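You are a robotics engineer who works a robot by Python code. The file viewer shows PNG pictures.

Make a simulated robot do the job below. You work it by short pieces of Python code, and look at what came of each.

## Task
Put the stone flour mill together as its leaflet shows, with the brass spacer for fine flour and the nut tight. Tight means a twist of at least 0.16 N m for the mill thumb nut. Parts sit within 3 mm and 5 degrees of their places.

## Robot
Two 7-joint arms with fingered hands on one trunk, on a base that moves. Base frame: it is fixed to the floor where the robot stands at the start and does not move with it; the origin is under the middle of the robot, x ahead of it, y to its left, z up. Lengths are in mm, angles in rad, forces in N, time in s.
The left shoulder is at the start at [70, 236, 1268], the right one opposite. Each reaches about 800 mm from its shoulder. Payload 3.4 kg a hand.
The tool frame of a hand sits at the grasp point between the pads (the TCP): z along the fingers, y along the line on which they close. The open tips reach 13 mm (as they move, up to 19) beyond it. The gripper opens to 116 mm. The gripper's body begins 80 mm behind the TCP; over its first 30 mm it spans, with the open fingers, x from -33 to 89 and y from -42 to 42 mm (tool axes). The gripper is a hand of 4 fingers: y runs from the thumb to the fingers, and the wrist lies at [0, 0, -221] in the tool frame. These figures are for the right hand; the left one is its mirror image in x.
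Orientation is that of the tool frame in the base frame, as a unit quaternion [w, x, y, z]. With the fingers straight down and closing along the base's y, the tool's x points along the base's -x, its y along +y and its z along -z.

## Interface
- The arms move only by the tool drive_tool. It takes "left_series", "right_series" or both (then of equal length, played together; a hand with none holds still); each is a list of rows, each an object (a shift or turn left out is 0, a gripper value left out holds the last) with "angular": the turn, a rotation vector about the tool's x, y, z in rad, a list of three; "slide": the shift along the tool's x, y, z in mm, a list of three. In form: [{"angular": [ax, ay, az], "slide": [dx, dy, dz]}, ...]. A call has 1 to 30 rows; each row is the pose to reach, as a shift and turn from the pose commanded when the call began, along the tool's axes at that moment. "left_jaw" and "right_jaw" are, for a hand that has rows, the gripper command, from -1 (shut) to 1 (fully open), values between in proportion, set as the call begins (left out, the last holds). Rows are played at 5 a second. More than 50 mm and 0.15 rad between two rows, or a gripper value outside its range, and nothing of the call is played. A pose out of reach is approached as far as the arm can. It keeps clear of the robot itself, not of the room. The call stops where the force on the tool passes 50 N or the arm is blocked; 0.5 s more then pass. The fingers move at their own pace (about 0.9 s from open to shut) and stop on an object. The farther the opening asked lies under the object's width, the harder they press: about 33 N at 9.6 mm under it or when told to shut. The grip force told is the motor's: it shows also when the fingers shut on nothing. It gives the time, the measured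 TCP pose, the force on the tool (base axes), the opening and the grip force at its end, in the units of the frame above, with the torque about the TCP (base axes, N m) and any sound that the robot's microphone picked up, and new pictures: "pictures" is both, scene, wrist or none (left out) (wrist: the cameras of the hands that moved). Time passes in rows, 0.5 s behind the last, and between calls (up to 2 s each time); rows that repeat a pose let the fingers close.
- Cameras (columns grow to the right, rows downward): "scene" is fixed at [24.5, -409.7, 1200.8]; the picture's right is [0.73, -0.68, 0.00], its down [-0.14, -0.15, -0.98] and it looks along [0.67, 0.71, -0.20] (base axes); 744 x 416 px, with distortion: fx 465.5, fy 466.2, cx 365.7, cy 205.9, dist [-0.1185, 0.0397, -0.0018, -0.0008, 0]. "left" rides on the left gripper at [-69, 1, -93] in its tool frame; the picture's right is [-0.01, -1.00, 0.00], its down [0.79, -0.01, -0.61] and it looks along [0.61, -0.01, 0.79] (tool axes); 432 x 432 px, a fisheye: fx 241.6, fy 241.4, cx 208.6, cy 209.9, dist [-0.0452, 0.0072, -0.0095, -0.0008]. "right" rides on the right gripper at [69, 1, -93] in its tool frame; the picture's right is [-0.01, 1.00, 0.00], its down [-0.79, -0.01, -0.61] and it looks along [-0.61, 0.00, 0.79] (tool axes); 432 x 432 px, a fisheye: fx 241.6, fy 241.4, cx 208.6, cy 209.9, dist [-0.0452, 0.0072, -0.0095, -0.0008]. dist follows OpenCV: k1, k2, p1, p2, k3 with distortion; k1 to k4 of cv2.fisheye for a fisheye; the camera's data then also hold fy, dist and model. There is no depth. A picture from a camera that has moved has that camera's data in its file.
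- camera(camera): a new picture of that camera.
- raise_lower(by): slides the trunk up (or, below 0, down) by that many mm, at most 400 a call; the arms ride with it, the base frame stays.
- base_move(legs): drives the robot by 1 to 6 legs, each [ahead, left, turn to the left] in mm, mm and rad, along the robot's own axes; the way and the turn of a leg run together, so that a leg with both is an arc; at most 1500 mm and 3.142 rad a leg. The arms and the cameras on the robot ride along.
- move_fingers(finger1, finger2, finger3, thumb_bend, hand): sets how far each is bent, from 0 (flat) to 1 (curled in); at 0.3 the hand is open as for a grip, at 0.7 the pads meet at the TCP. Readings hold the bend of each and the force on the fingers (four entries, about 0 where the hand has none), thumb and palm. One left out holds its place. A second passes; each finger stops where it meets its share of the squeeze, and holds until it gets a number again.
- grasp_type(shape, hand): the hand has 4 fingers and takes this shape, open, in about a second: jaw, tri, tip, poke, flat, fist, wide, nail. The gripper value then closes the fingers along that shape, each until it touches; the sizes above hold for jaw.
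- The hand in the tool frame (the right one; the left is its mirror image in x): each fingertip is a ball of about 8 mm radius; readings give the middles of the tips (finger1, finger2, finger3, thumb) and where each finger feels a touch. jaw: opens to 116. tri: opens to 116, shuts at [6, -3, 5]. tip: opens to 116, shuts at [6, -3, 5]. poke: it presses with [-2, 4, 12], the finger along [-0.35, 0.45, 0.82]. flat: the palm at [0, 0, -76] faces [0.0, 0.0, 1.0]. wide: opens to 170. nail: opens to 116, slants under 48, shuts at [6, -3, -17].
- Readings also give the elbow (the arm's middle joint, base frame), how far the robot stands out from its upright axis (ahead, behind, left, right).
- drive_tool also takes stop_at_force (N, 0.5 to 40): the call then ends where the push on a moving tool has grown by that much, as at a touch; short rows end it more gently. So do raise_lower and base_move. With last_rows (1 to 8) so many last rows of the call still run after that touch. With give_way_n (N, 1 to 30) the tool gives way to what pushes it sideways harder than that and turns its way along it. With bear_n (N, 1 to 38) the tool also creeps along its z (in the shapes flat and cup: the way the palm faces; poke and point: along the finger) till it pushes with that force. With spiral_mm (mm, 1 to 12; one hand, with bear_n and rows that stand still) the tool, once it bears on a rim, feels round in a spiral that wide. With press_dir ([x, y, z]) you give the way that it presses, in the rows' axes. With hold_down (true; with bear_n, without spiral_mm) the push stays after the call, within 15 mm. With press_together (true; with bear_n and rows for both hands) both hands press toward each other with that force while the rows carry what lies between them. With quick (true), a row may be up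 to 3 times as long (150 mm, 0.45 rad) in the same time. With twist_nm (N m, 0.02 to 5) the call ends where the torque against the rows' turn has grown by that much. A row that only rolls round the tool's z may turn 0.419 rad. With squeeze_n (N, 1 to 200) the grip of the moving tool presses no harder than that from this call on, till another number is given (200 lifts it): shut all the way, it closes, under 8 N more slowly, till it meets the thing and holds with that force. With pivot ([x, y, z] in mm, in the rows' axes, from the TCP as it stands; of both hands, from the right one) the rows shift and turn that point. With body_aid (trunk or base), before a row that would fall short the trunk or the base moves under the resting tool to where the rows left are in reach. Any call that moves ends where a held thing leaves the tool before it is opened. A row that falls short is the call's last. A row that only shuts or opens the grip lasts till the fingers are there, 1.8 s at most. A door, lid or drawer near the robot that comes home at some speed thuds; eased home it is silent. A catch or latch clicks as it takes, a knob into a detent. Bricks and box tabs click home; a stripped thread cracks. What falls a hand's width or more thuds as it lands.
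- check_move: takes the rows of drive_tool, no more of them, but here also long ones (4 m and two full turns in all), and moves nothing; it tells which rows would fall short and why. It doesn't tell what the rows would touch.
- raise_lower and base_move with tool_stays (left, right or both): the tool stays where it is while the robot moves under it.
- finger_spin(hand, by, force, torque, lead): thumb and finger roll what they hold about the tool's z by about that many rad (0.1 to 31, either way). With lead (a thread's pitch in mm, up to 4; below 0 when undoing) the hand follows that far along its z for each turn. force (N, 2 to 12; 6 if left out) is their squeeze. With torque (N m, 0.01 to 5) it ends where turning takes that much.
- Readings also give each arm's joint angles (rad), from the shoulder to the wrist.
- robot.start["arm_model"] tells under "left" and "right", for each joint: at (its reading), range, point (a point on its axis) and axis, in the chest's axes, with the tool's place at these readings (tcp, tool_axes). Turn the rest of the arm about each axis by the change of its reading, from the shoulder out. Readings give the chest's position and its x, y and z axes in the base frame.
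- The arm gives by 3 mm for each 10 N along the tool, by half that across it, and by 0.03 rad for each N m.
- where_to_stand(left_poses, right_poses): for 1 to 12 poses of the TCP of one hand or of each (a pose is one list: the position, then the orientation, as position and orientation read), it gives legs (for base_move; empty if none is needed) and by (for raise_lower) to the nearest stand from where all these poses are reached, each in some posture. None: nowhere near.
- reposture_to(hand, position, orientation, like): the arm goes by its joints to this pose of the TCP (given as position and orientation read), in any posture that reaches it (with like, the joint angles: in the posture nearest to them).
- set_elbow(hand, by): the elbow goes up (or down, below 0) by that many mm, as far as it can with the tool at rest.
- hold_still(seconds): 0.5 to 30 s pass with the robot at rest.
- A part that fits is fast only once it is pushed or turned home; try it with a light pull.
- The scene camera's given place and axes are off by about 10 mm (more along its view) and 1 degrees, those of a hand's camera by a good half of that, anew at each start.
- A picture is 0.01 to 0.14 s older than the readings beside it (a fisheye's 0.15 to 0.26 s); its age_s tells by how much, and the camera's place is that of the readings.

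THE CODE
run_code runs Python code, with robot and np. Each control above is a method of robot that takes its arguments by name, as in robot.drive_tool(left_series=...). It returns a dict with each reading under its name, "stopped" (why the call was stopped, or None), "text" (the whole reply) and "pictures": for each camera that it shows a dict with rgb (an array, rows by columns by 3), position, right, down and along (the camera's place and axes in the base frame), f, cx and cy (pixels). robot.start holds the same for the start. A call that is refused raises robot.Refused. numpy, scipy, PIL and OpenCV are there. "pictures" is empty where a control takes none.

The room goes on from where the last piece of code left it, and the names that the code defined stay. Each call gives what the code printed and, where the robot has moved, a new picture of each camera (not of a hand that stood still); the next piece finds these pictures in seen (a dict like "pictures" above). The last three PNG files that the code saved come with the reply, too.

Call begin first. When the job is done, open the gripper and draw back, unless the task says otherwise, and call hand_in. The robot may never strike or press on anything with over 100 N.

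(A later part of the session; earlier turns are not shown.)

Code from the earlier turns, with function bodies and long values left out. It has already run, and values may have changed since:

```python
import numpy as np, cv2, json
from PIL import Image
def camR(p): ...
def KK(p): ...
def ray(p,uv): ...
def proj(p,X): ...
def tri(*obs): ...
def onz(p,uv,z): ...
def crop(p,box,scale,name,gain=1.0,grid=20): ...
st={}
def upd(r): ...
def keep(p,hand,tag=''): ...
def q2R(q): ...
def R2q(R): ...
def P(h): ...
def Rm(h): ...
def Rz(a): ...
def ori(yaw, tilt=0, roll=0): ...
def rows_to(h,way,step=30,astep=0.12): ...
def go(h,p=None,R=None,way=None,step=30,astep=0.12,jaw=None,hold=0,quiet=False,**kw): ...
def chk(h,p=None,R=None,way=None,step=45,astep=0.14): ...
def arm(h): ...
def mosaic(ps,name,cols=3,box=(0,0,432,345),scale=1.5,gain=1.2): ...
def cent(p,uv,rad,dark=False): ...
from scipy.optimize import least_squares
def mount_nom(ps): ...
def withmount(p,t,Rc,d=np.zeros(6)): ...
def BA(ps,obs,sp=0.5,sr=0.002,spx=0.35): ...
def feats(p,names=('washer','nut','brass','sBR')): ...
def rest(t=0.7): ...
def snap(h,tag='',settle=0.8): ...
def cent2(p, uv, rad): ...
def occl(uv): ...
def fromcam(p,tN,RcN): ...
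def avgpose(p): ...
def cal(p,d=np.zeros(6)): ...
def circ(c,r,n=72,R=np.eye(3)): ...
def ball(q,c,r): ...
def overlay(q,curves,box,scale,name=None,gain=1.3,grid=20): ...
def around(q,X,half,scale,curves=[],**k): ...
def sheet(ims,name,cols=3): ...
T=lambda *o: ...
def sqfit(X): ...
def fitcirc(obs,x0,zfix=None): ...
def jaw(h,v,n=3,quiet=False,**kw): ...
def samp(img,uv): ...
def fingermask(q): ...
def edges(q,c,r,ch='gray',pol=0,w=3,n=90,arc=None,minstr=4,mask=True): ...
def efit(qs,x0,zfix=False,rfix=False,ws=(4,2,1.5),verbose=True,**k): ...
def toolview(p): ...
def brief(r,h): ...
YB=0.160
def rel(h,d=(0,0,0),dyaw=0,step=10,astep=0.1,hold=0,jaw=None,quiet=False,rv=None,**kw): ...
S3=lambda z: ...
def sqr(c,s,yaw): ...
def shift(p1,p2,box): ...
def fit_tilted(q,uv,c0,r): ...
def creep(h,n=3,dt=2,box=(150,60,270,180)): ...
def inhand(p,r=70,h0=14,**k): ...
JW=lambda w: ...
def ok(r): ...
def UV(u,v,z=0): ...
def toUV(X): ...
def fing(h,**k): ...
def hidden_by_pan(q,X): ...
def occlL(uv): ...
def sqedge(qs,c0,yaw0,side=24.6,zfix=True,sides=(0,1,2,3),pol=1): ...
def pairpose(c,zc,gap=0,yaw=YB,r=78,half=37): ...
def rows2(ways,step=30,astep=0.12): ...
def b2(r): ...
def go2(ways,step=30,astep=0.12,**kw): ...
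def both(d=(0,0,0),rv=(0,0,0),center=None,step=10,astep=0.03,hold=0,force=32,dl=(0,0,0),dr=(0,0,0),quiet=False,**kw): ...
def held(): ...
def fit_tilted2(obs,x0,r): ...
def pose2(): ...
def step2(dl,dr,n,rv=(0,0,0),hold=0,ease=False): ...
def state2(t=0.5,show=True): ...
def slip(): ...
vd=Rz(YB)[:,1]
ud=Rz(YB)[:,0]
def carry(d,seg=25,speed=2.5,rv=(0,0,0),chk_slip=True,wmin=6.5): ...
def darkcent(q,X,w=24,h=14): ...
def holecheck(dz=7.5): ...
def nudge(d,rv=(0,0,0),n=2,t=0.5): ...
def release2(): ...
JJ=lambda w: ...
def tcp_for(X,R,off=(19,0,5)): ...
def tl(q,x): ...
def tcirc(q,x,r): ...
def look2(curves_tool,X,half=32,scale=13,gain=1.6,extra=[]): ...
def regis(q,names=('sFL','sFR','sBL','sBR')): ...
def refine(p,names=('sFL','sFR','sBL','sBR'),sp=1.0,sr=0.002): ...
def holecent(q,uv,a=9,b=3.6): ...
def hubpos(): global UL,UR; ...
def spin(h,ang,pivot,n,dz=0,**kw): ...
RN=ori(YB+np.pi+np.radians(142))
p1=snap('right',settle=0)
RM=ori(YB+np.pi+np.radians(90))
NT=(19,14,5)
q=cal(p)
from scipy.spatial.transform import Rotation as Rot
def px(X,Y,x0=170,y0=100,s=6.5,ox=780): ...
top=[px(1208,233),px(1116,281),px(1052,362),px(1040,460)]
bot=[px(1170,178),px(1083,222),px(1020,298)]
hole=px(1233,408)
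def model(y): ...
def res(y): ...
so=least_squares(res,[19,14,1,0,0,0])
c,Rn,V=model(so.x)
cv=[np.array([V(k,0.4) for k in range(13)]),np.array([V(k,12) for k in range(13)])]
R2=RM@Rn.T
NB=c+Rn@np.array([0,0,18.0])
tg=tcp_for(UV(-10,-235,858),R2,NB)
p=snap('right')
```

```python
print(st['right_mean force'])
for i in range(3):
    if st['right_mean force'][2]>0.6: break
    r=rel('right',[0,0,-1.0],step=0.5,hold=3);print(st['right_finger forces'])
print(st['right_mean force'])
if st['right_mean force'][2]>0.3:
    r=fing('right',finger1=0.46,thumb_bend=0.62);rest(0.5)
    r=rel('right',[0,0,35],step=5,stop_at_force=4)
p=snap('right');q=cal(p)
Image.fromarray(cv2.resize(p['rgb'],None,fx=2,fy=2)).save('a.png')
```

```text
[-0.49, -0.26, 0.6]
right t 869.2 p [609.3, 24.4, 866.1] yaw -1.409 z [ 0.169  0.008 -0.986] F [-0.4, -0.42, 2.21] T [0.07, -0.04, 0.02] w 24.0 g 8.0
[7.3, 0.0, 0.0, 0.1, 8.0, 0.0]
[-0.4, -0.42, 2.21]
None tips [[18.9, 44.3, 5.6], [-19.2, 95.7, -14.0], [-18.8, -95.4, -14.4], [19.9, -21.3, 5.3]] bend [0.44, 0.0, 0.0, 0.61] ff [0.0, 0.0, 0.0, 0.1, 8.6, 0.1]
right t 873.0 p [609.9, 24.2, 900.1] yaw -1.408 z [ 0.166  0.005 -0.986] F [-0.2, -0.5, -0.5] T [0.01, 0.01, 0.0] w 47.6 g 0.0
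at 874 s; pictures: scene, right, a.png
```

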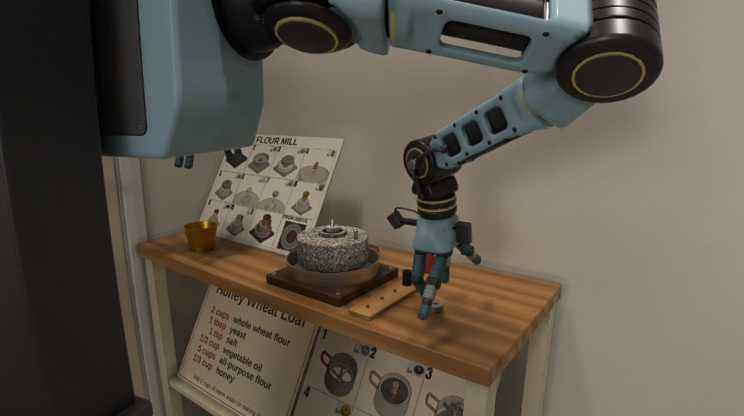

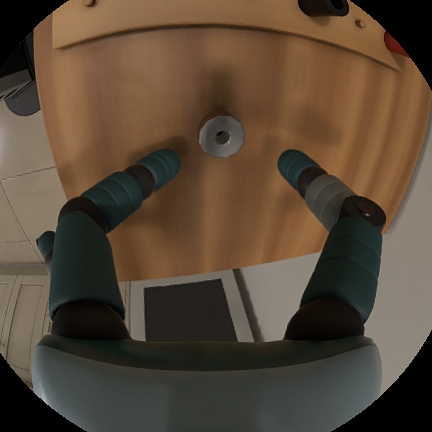

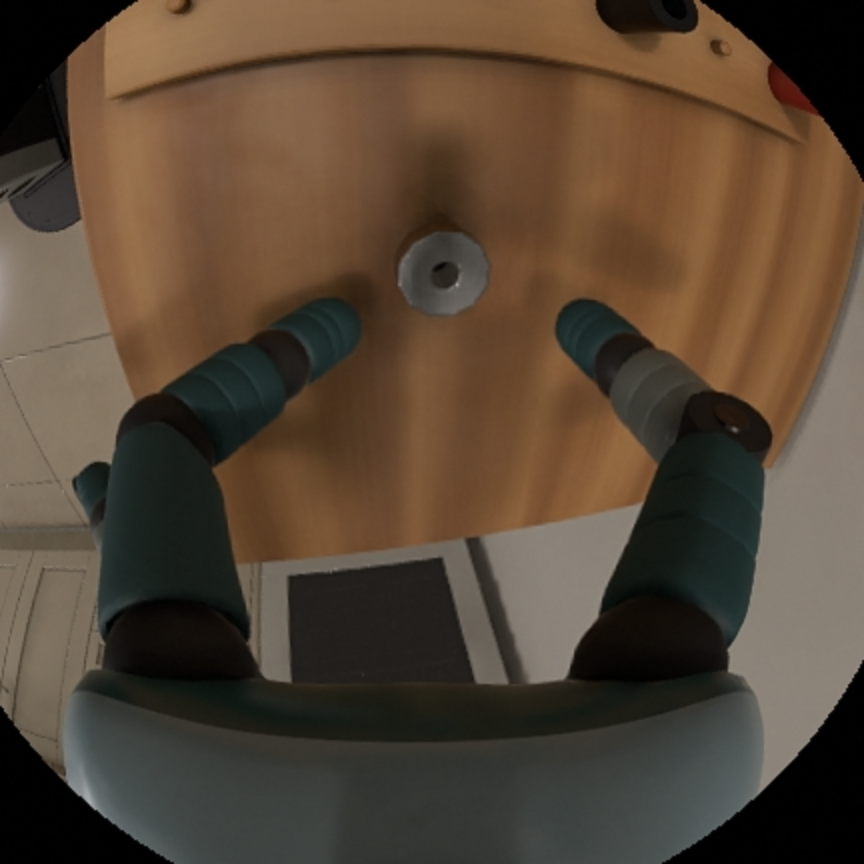

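```python
x=efit([q],list(UV(-10,-235)[:2])+[867.5,13.3],zfix=True,ch='blue',ws=(5,2,1.2));print(toUV(x[:3]))
NU=x[:2]
r=go('right',tcp_for(np.r_[NU,895],RM),RM,step=10,astep=0.05,jaw=JJ(42))
rest(1.0)
p=snap('right');q=cal(p);print(st['right_fingertips'])
x=efit([q],list(NU)+[867.5,4.3],zfix=True,ch='gray',ws=(3,1.5,1));print(toUV(x[:3]))
x2=efit([q],list(NU)+[867.5,13.3],zfix=True,ch='blue',ws=(3,1.5,1));print(toUV(x2[:3]))
def rect(q,X,half=18,n=540):
    g=np.linspace(-half,half,n);A,B=np.meshgrid(g,g);R=q['R']
    pts=np.array(X)+A.reshape(-1,1)*R[:,1]-B.reshape(-1,1)*R[:,0]
    uv=proj(q,pts).astype(np.float32).reshape(n,n,2)
    return cv2.remap(q['rgb'],uv[...,0],uv[...,1],cv2.INTER_CUBIC)
def polyphase(q,X):
    th=np.linspace(0,2*np.pi,360,endpoint=False);rr=np.linspace(11.5,15.5,81);R=q['R']
    pts=np.array(X)+(rr[None,:,None]*(np.cos(th)[:,None,None]*R[:,0]+np.sin(th)[:,None,None]*R[:,1])).reshape(-1,3)
    uv=proj(q,pts).astype(np.float32).reshape(360,81,2)
    im=cv2.remap(q['rgb'].astype(np.float32),uv[...,0],uv[...,1],cv2.INTER_CUBIC)
    b=im[...,2]/(im.sum(-1)+1);d=-np.gradient(cv2.GaussianBlur(b,(0,0),2),axis=1);e=rr[d.argmax(1)]
    e=e-np.median(e);e=np.clip(e,-0.6,0.6);z=(e*np.exp(12j*th)).mean()
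    return np.angle(z)/12,2*abs(z)
print('vertex phase',polyphase(q,x[:3]))
Image.fromarray(np.clip(rect(q,x[:3])*1.5,0,255).astype(np.uint8)).save('a.png')
```

```text
[621.73  46.31 867.5   13.33] mad 0.17 [90]
[  -9.7 -236.   867.5]
right t 875.2 p [624.0, 27.7, 899.7] yaw -1.408 z [-0.002  0.001 -1.   ] F [-0.1, -0.7, -0.3] T [-0.02, 0.01, 0.01] w 42.7 g 0.1
[[19.1, 27.9, 3.8], [-19.3, 31.0, 4.9], [-18.1, -29.9, 5.4], [18.8, -29.4, 5.1]]
[621.19  45.74 867.5    4.69] mad 0.10 [90]
[ -10.3 -236.4  867.5]
[621.44  45.61 867.5   13.16] mad 0.14 [90]
[ -10.1 -236.6  867.5]
vertex phase (np.float64(-0.20184555385085856), np.float64(0.1363544785818148))
at 877 s; pictures: scene, right, a.png
```

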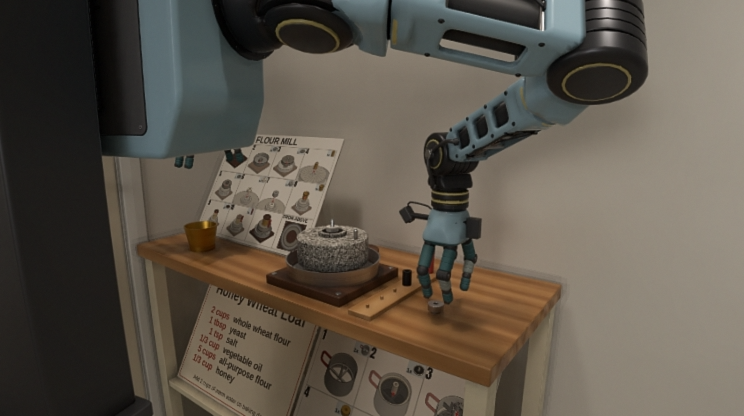

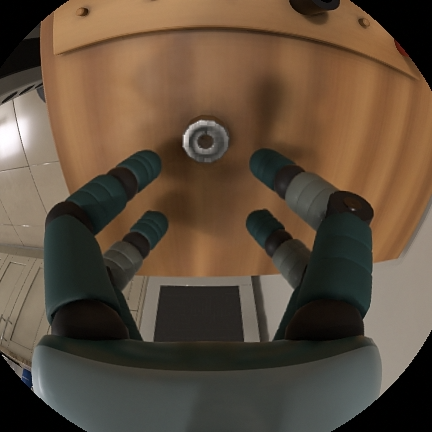

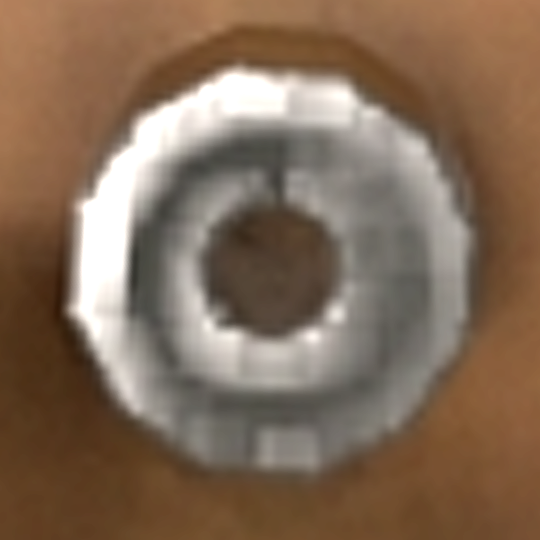

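```python
NU=(x[:2]+x2[:2])/2
RM2=ori(YB+np.pi+np.radians(90)-0.06)
r=go('right',tcp_for(np.r_[NU,870],RM2),RM2,step=5)
p=snap('right',settle=0.6);q=cal(p)
x=efit([q],list(NU)+[867.5,4.3],zfix=True,ch='gray',ws=(3,1.5,1));e=q['R'].T@(x[:3]-q['tcp']);print(e)
d=q['R']@np.array([e[0]-19.0,e[1],0]);d[2]=867.3-q['tcp'][2]
r=rel('right',d,step=1.5,stop_at_force=2.5)
r=jaw('right',-1,n=9,squeeze_n=10)
p1=snap('right',settle=0.3);q=cal(p1)
print(st['right_touch'],st['right_mean force'])
Image.fromarray(crop(p1,(146,100,266,220),6.5,None,1.5)).save('a.png')
```

```text
right t 878.6 p [624.3, 27.8, 875.7] yaw -1.475 z [-0.004  0.001 -1.   ] F [-0.2, 0.3, -0.6] T [0.01, -0.02, -0.02] w 42.2 g 0.0
[622.25  45.95 867.5    4.77] mad 0.10 [90]
[18.77793547 -0.58517434  8.38457714]
right t 880.8 p [623.7, 26.4, 867.2] yaw -1.475 z [-0.001  0.001 -1.   ] F [-0.7, -0.1, 1.0] T [0.01, -0.03, 0.01] w 42.2 g 0.2
right t 883.3 p [623.6, 26.5, 867.0] yaw -1.475 z [-0.001  0.001 -1.   ] F [-0.2, -0.13, 0.06] T [-0.01, 0.01, 0.01] w 15.5 g 9.9
   tips [[19.0, 20.4, 3.7], [-19.3, 5.3, 4.6], [-19.3, -4.7, 3.9], [19.1, -18.4, 3.9]] ff [9.3, 0.0, 0.0, 0.0, 9.3, 0.0] bend [0.62, 0.71, 0.71, 0.62]
Traceback (most recent call last):
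  File "code116", line 9, in <module>
    p1=snap('right',settle=0.3);q=cal(p1)
  File "code12", line 5, in snap
    if settle: rest(settle)
               ~~~~^^^^^^^^
  File "code12", line 3, in rest
    def rest(t=0.7): return upd(robot.hold_still(seconds=t))
                                ~~~~~~~~~~~~~~~~^^^^^^^^^^^
Refused: 0.3 is not a number from 0.5 to 30
at 883 s; pictures: scene, right
```

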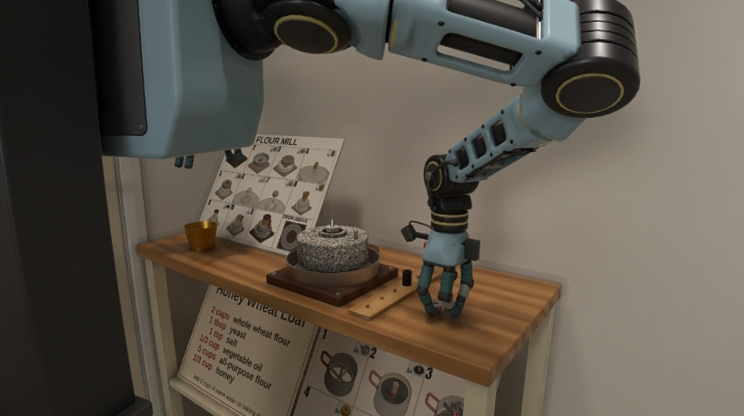

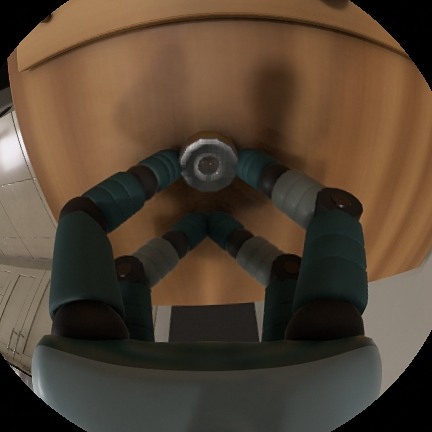

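```python
p1=snap('right',settle=0.5);q=cal(p1)
print(st['right_touch'],st['right_mean force'])
r=rel('right',[0,0,15],step=3)
r=rel('right',[0,0,120],step=15)
p=snap('right');q=cal(p)
print(st['right_fingertips'],st['right_touch'],st['right_finger forces'],st['right_mean force'])
sheet([crop(x,(146,100,266,220),6.5,None,1.5) for x in (p1,p)],'a.png',2)
pl=snap('left',settle=0)
im=np.rot90(pl['rgb'][0:330,270:432],k=-1);Image.fromarray(cv2.resize(np.clip(im*1.3,0,255).astype(np.uint8),None,fx=4.5,fy=4.5,interpolation=cv2.INTER_CUBIC)).save('b.png')
```

```text
[[19.8, 15.7, 4.4], None, None, [19.1, -11.7, 4.5]] [0.14, -0.02, 0.03]
right t 885.2 p [622.4, 27.1, 881.7] yaw -1.475 z [-0.001  0.001 -1.   ] F [0.3, 0.5, 0.1] T [0.02, 0.0, -0.02] w 15.5 g 10.5
right t 887.2 p [623.3, 26.1, 1002.8] yaw -1.475 z [-0.001  0.001 -1.   ] F [0.5, -0.9, -0.2] T [-0.01, -0.01, 0.01] w 15.5 g 10.1
[[19.0, 20.4, 3.7], [-19.3, 5.3, 4.6], [-19.3, -4.7, 3.9], [19.1, -18.4, 3.9]] [[18.2, 15.1, 3.7], None, None, [18.5, -12.9, 3.6]] [9.7, 0.0, 0.0, 0.1, 9.7, 0.0] [0.11, -0.02, -0.25]
at 888 s; pictures: scene, right, a.png, b.png
```

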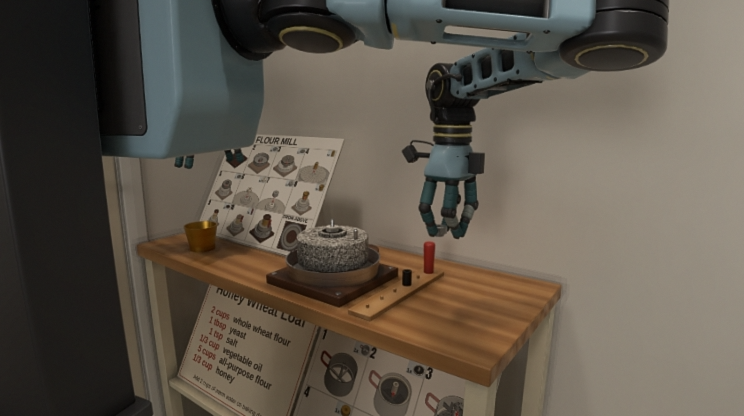

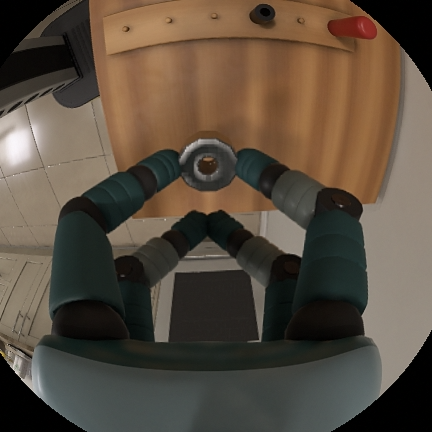

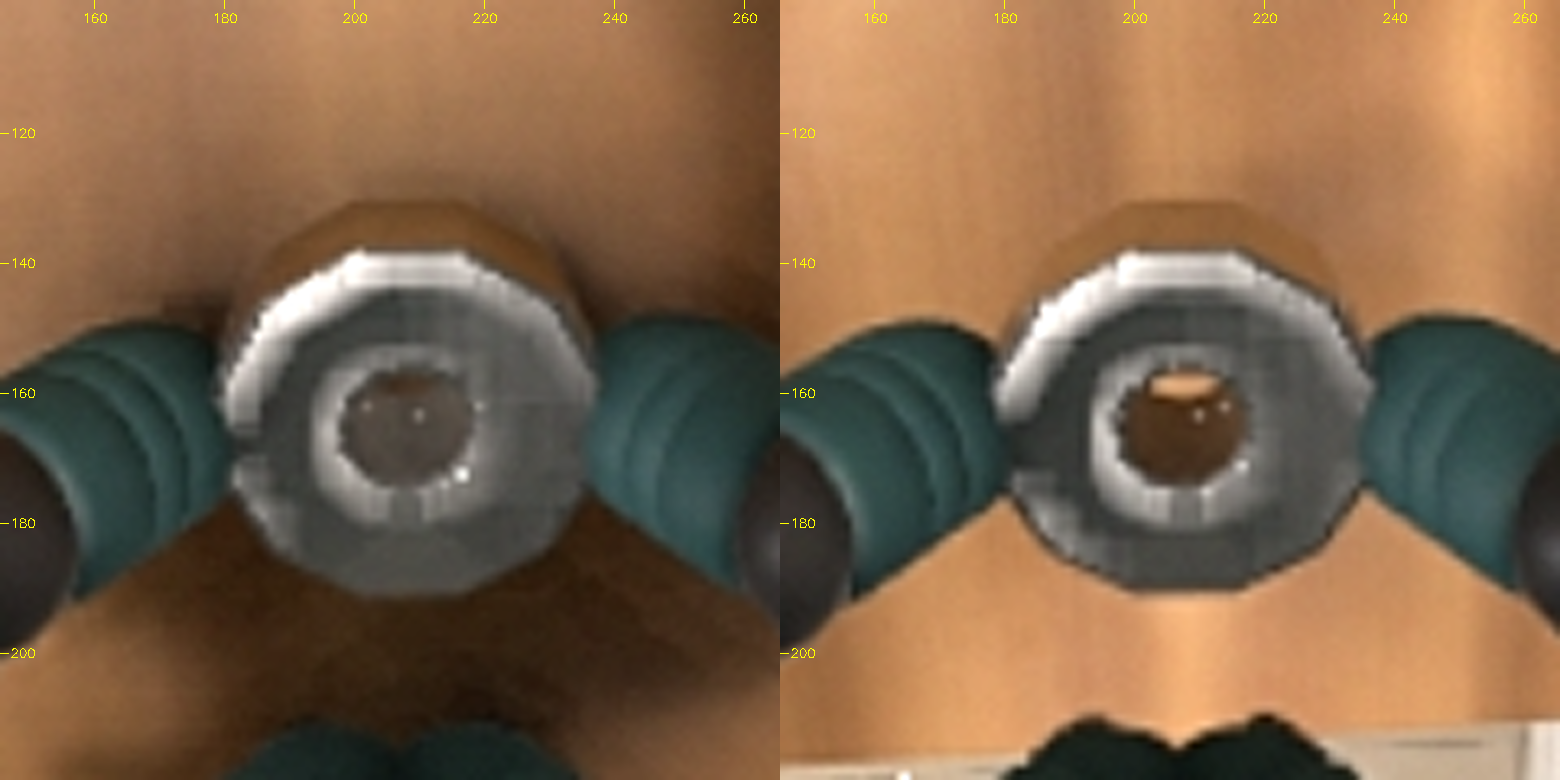

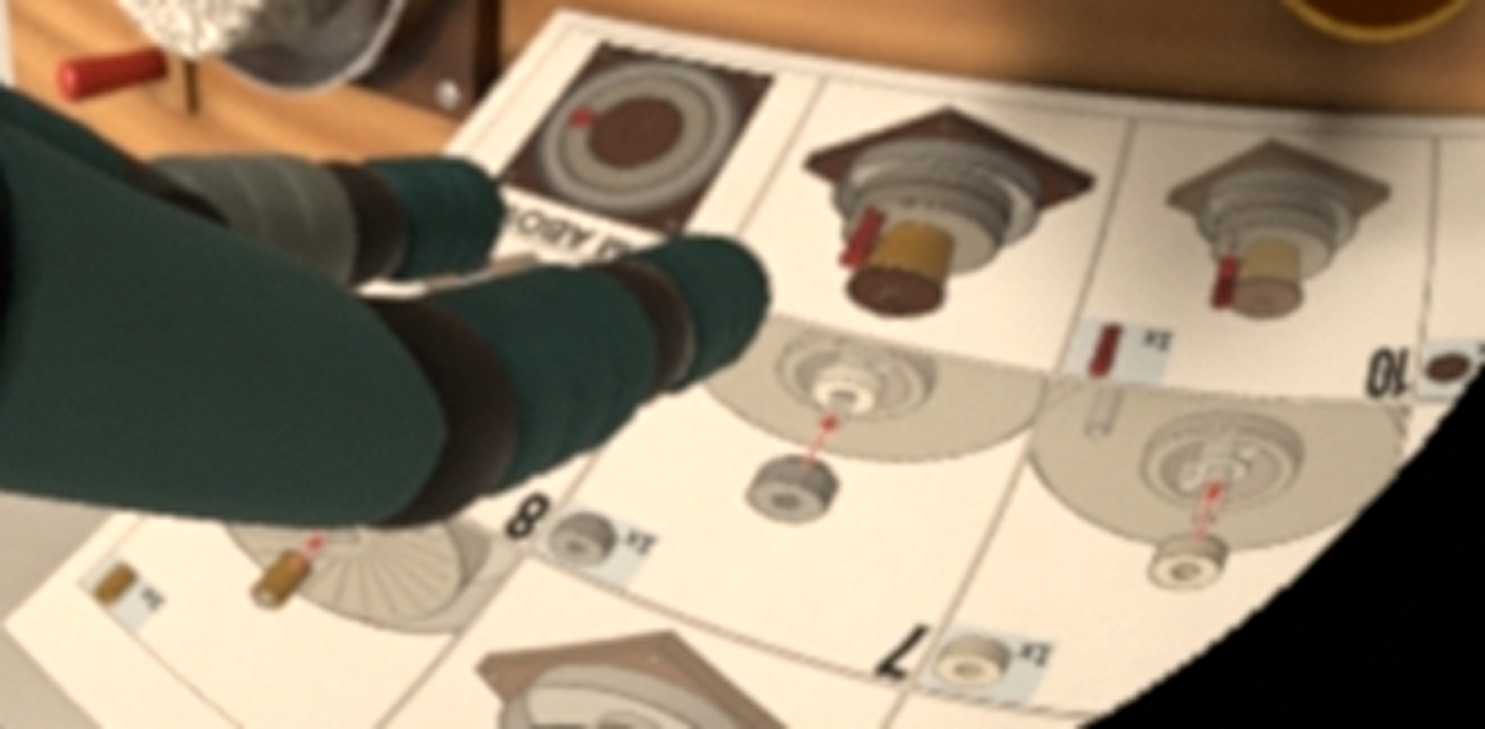

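```python
x0=tl(q,(19,0.5,-0.5))
x2=efit([q],list(x0)+[13.3],zfix=True,ch='blue',ws=(3,1.5,1))
NT=q['R'].T@(x2[:3]-q['tcp']);print(NT)
NB=NT+[0,0,18]
RN=ori(YB+np.pi+np.radians(135))
tg=tcp_for(S3(990),RN,NB)
way=[(np.r_[P('right')[:2],1030],RM2),(np.r_[tg[:2],1030],RN),(tg,RN)]
print(chk('right',way=way)['text'][:200])
r=go('right',way=way[:2],step=18,astep=0.06)
r=go('right',way=way[2:],step=5)
print(st['right_joint angles'],st["right joints allow a turn about the tool's z of"])
r=go('left',way=[(UV(0,230,1040),ori(YB+np.pi/2,-0.1)),(UV(10,165,985),ori(YB+np.pi/2,-0.1))],jaw=-0.3,step=25)
ql,qr=look2([(NB,8),(NT+[0,0,12],13.4),(NT,13.4),(NT,4.3)],S3(990),half=32,scale=12)
```

```text
[ 623.57   45.2  1002.18   13.49] mad 0.19 [64]
[18.66335475  1.10611395 -0.5018414 ]
every row is in reach
right fingertips at the last pose, as now bent (base frame): [[604.0, 297.0, 1002.0], [626.0, 264.0, 1002.0], [620.0, 255.0, 1002.0], [582.0, 267.0, 1002.0]]
every row is in reach
right fingertips at the last pose, as now bent (base frame): [[604.0, 297.0, 1002.0], [626.0, 264.0, 1002.0], [620.0, 255.0, 1002.0], [582.0, 267.0, 1002.0]]
right t 892.1 p [607.6, 270.6, 1029.0] yaw -0.622 z [ 0.003 -0.005 -1.   ] F [0.1, 0.6, -0.7] T [0.0, -0.02, 0.02] w 15.5 g 9.9
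right t 893.5 p [607.1, 268.7, 1008.0] yaw -0.630 z [ 0.001  0.002 -1.   ] F [-0.5, -0.3, -0.6] T [0.01, 0.03, 0.0] w 15.5 g 10.6
[1.407, 0.515, -1.595, 1.712, -1.73, 1.484, -2.477] [5.76, -0.524]
left t 895.8 p [577.5, 444.2, 986.2] yaw 1.732 z [ 0.011 -0.098 -0.995] F [0.7, 0.2, -0.6] T [-0.01, -0.03, -0.02] w 40.1 g 0.0
part in uv [  0.4  -0.2 989.1] tcp [ 608.6  268.8 1006.5]
at 896 s; pictures: scene, right, left, a.png
```

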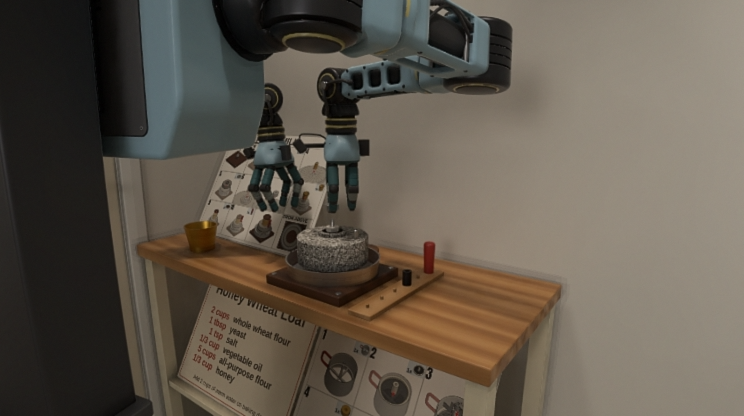

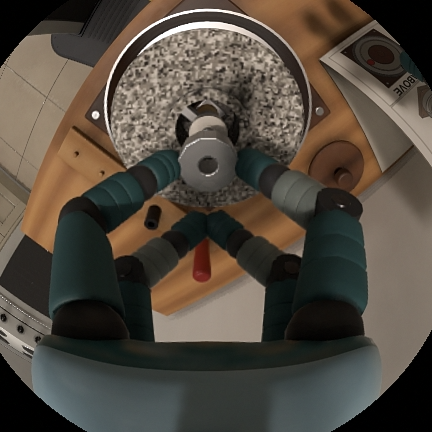

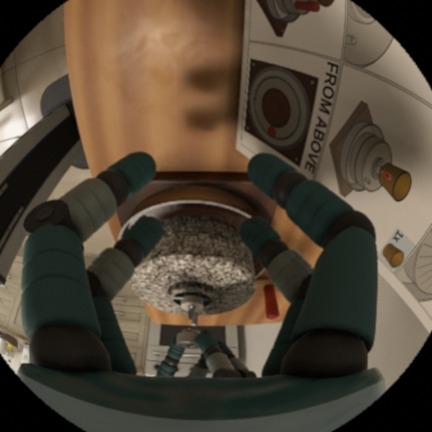

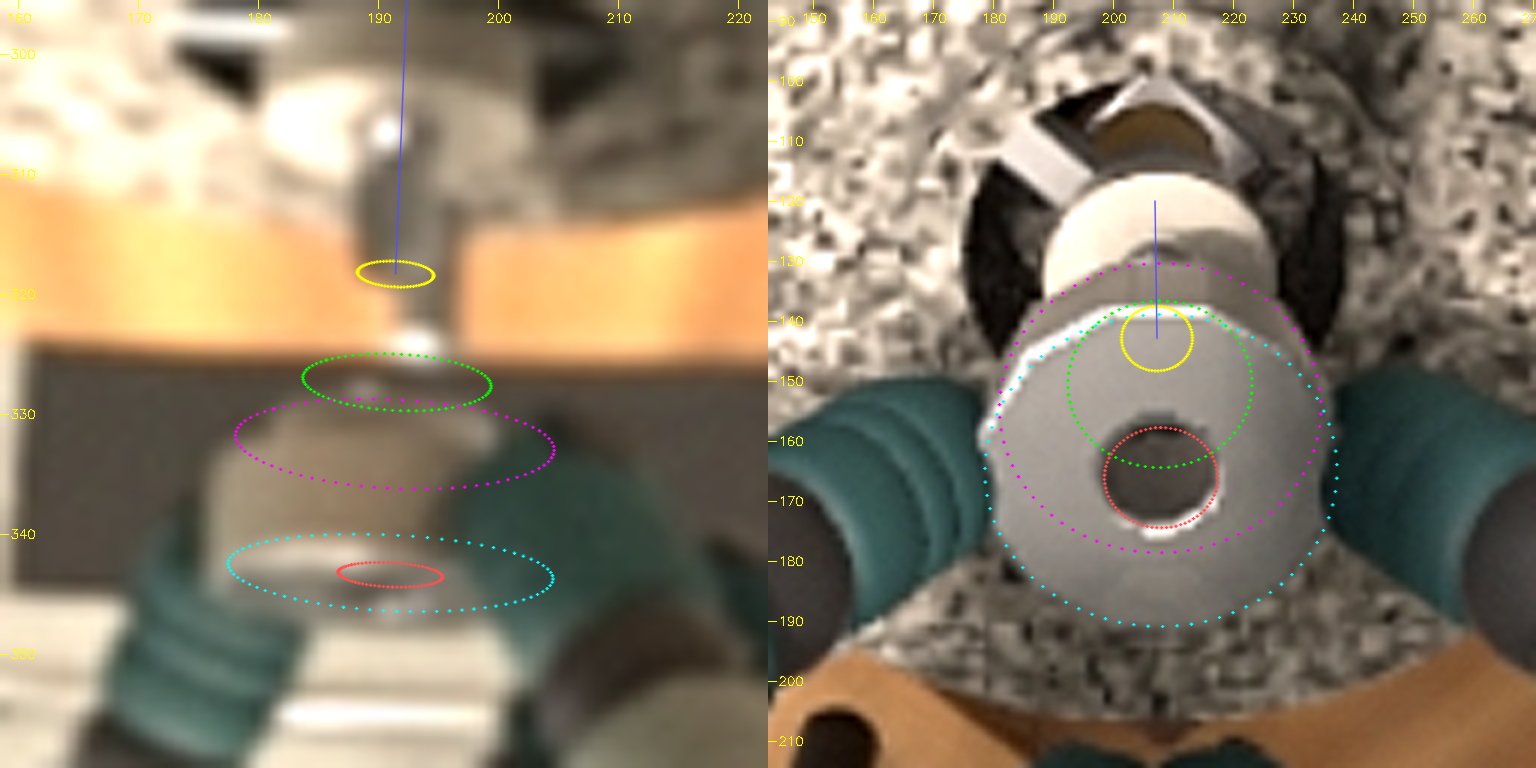

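```python
NT=np.array([20.3,1.1,-2.5]);NB=NT+[0,0,18]
r=rel('right',1.9*ud-1.9*vd+[0,0,-9],step=3,stop_at_force=3)
ql,qr=look2([(NB,8),(NT+[0,0,12],13.4),(NT,13.4),(NT,4.3)],S3(985),half=26,scale=15)
```

```text
right t 897.7 p [610.4, 267.2, 998.1] yaw -0.630 z [ 0.001  0.002 -1.   ] F [0.2, -0.3, 0.0] T [-0.01, -0.02, -0.03] w 15.5 g 10.3
part in uv [  0.7  -1.1 982.3] tcp [610.4 266.9 997.8]
at 898 s; pictures: scene, right, a.png
```

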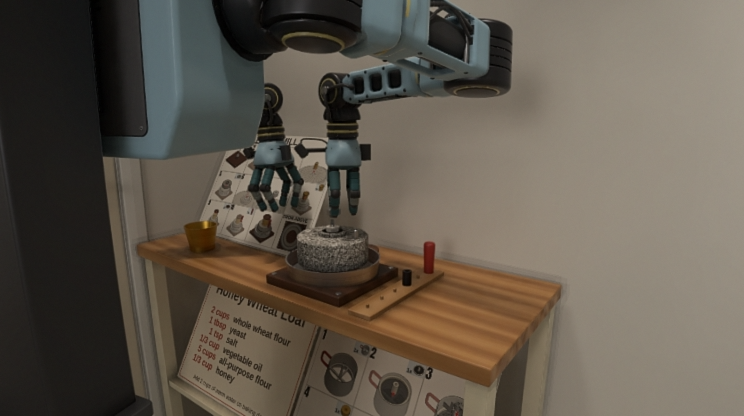

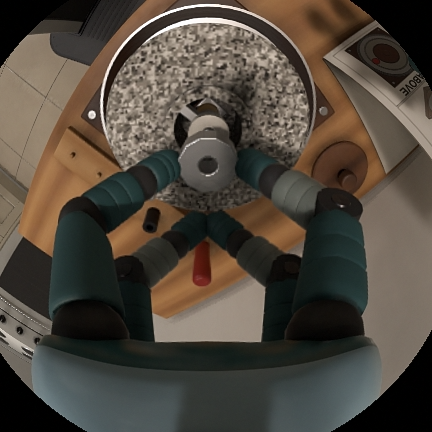

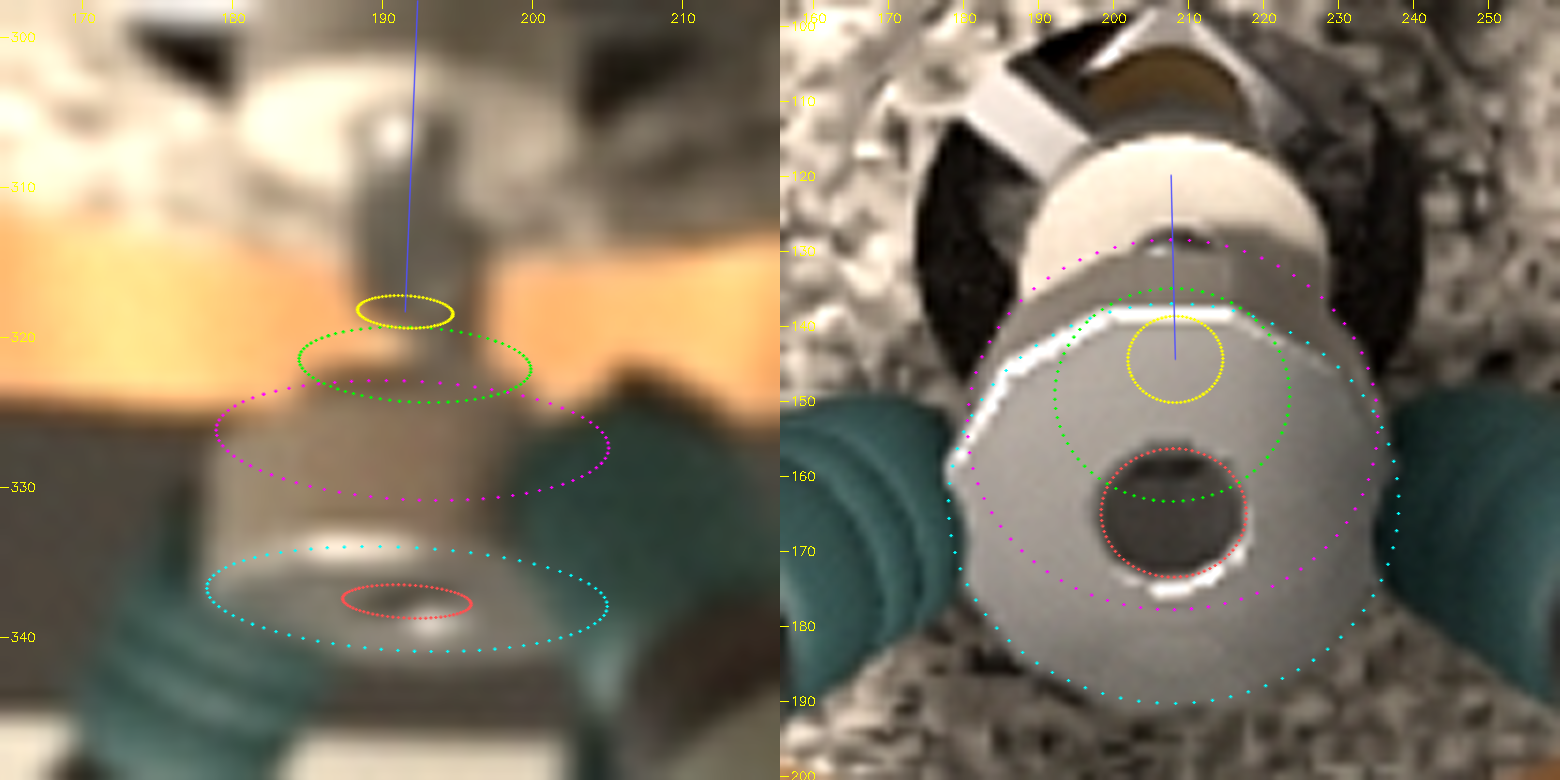

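```python
r=rel('right',0.1*ud+0.5*vd+[0,0,-16],step=0.8,stop_at_force=2.5)
ql,qr=look2([(NB,8),(NT+[0,0,12],13.4),(NT,13.4),(NT,4.3)],S3(982),half=26,scale=15)
print(st['right_finger forces'],st['right_touch'],st['right_mean force'])
```

```text
right t 900.9 p [609.3, 267.1, 993.2] yaw -0.630 z [ 0.001  0.002 -1.   ] F [-0.1, -0.1, -0.5] T [0.02, -0.01, 0.03] w 15.6 g 10.1
   >> stopped in row 10 (right hand): the force on the tool changed by as much as was asked; the commanded pose now lies on the row's line, as far along as the tool got
part in uv [  0.5  -0.6 977.5] tcp [610.  267.4 993. ]
[9.8, 0.1, 0.1, 0.0, 10.0, 0.0] [[18.8, 13.6, 3.6], None, None, [19.0, -12.6, 4.1]] [-0.27, 0.0, -0.03]
at 901 s; pictures: scene, right, a.png
```

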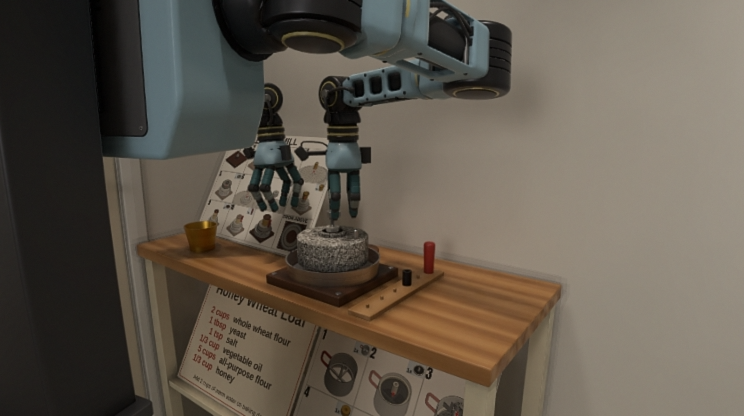

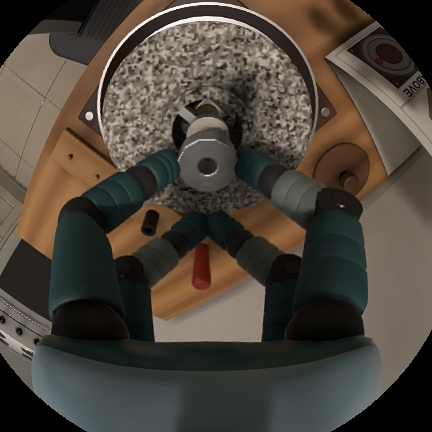

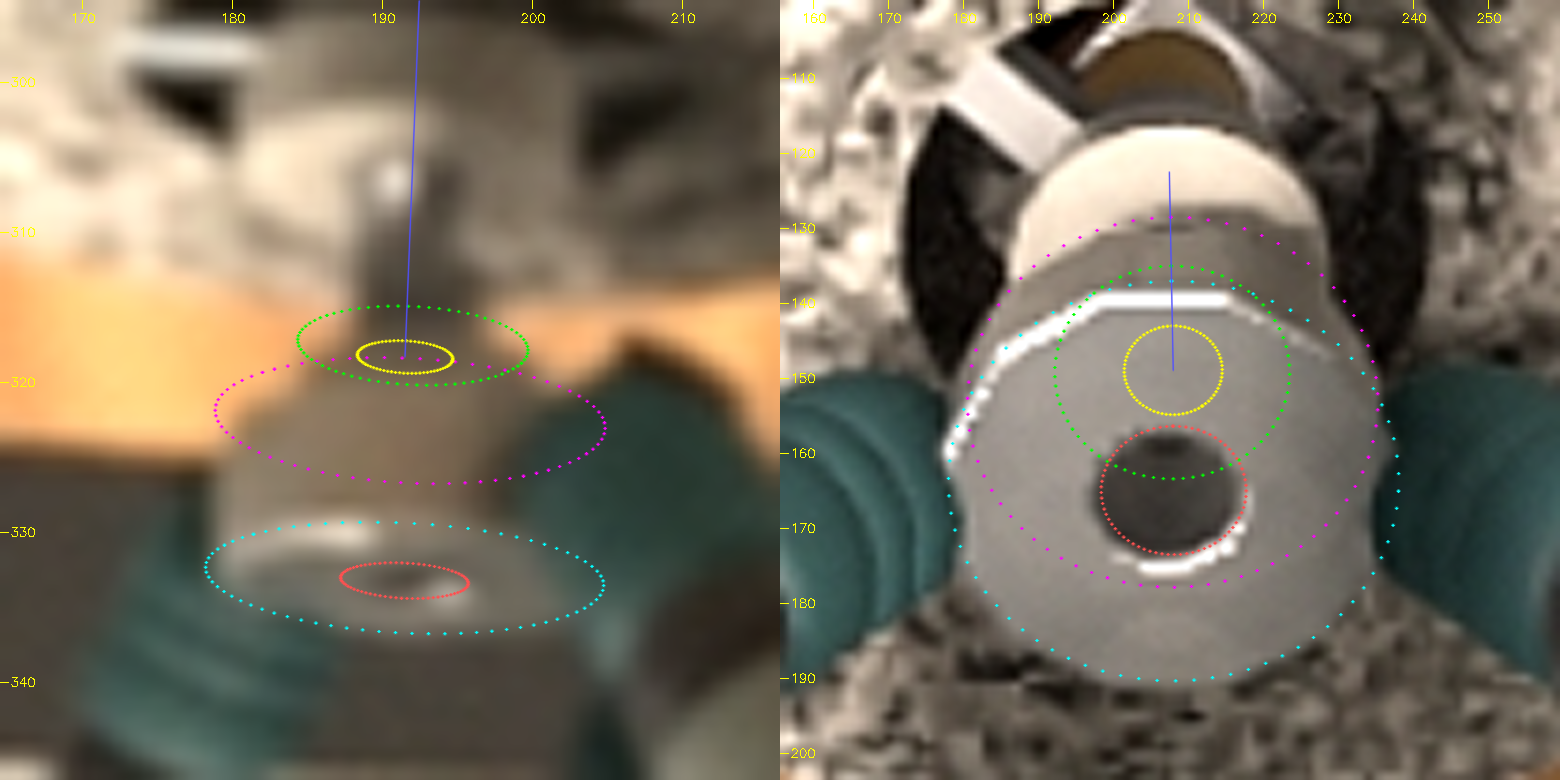

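```python
R=Rm('right')
r=rel('right',1.0*R[:,0]+0.2*R[:,1],step=0.5)
for i in range(4):
    r=rel('right',[0,0,-1.0],step=0.5,hold=3)
    if st['right_mean force'][2]>2.0: break
ql,qr=look2([(NB,8),(NT+[0,0,12],13.4),(NT,13.4),(NT,4.3)],S3(982),half=26,scale=15)
print(st['right_finger forces'],st['right_touch'],st['right_mean force'])
```

```text
right t 902.5 p [610.4, 268.2, 991.2] yaw -0.630 z [ 0.001  0.002 -1.   ] F [-0.4, 0.3, 0.3] T [0.0, 0.0, -0.01] w 15.6 g 10.2
right t 903.5 p [610.4, 268.2, 991.1] yaw -0.630 z [ 0.001  0.002 -1.   ] F [0.41, 0.11, -0.23] T [-0.01, 0.04, 0.01] w 15.6 g 9.6
right t 904.6 p [609.8, 269.6, 990.0] yaw -0.630 z [ 0.001  0.002 -1.   ] F [0.03, -0.14, -0.15] T [-0.02, 0.02, -0.02] w 15.6 g 10.0
right t 905.7 p [609.0, 269.7, 989.1] yaw -0.630 z [ 0.001  0.002 -1.   ] F [-0.49, 0.04, -0.09] T [-0.02, -0.01, 0.01] w 15.6 g 9.2
right t 906.8 p [608.9, 269.5, 988.6] yaw -0.630 z [ 0.001  0.002 -1.   ] F [0.66, 1.39, 0.18] T [0.04, -0.02, -0.05] w 14.3 g 10.3
part in uv [  0.3   0.9 973.9] tcp [609.7 268.8 989.4]
[10.1, 0.0, 0.0, 0.0, 8.6, 0.0] [[18.9, 13.9, 3.8], None, None, [18.9, -13.6, 4.6]] [0.37, 1.67, 0.12]
at 907 s; pictures: scene, right, a.png
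```

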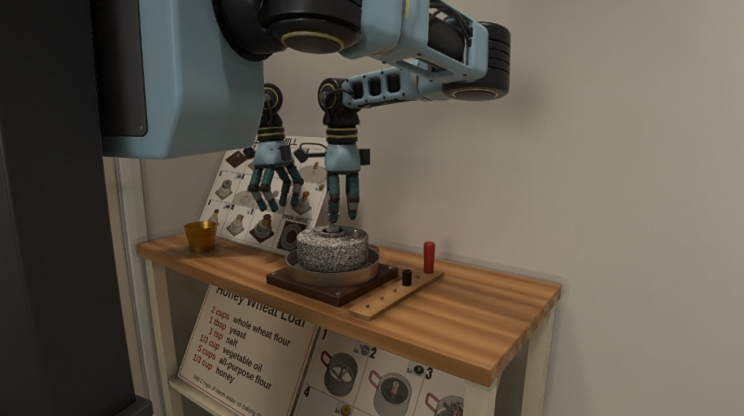

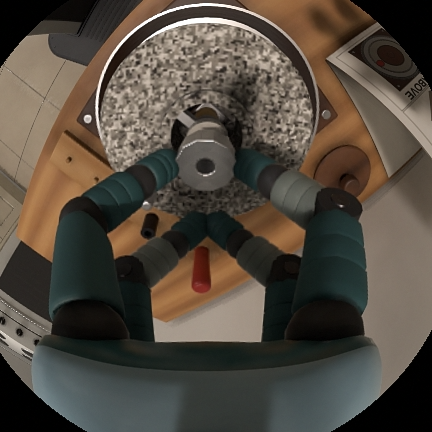

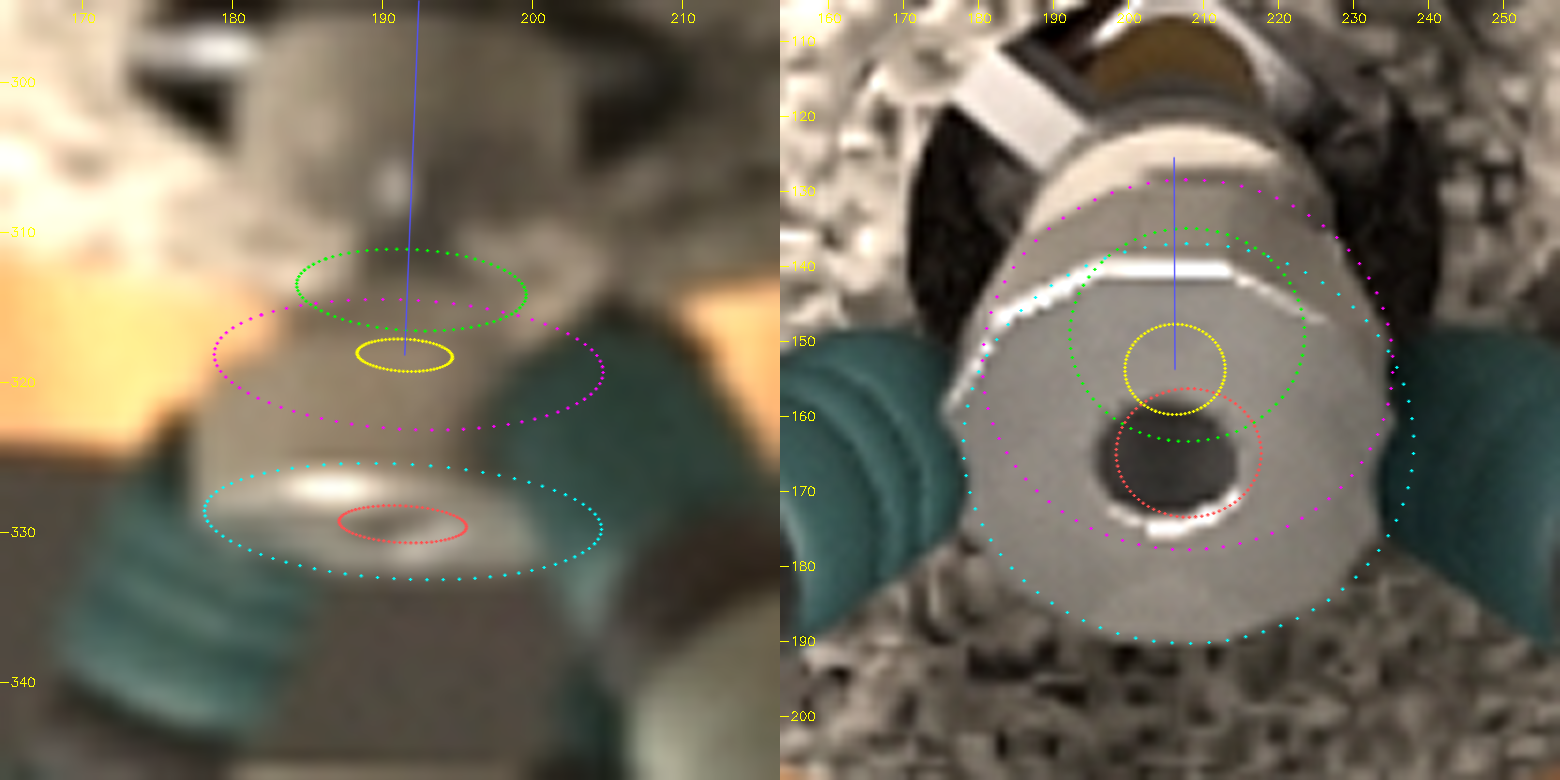

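```python
R=Rm('right')
r=rel('right',0.9*R[:,0]+1.0*R[:,1],step=0.4,hold=3)
def nutlook(z=980):
    ql,qr=pose2()
    Xl=S3(z+6)
    A=around(ql,Xl,24,16,[np.array([S3(950),S3(1000)])],gain=1.6,grid=10)
    B=overlay(qr,[np.array([S3(930),S3(1000)])],(159,108,255,204),8,gain=1.5,grid=10)
    sheet([A,B],'a.png',2);print('tcp',qr['tcp'].round(1),'pinch uv',toUV(tl(qr,(19,0,4))),st['right_finger forces'],st['right_fingertips'][0],st['right_fingertips'][3],'F',st['right_mean force']);return ql,qr
ql,qr=nutlook()
```

```text
right t 909.0 p [609.0, 268.9, 988.8] yaw -0.630 z [ 0.001  0.002 -1.   ] F [-0.32, 0.18, -0.87] T [0.01, 0.01, 0.01] w 15.0 g 10.1
tcp [609.7 268.6 988.5] pinch uv [  0.5  -1.1 984.5] [10.2, 0.0, 0.0, 0.0, 10.2, 0.1] [19.0, 18.9, 4.4] [18.9, -18.9, 4.8] F [0.06, -0.27, -0.34]
at 910 s; pictures: scene, a.png
```

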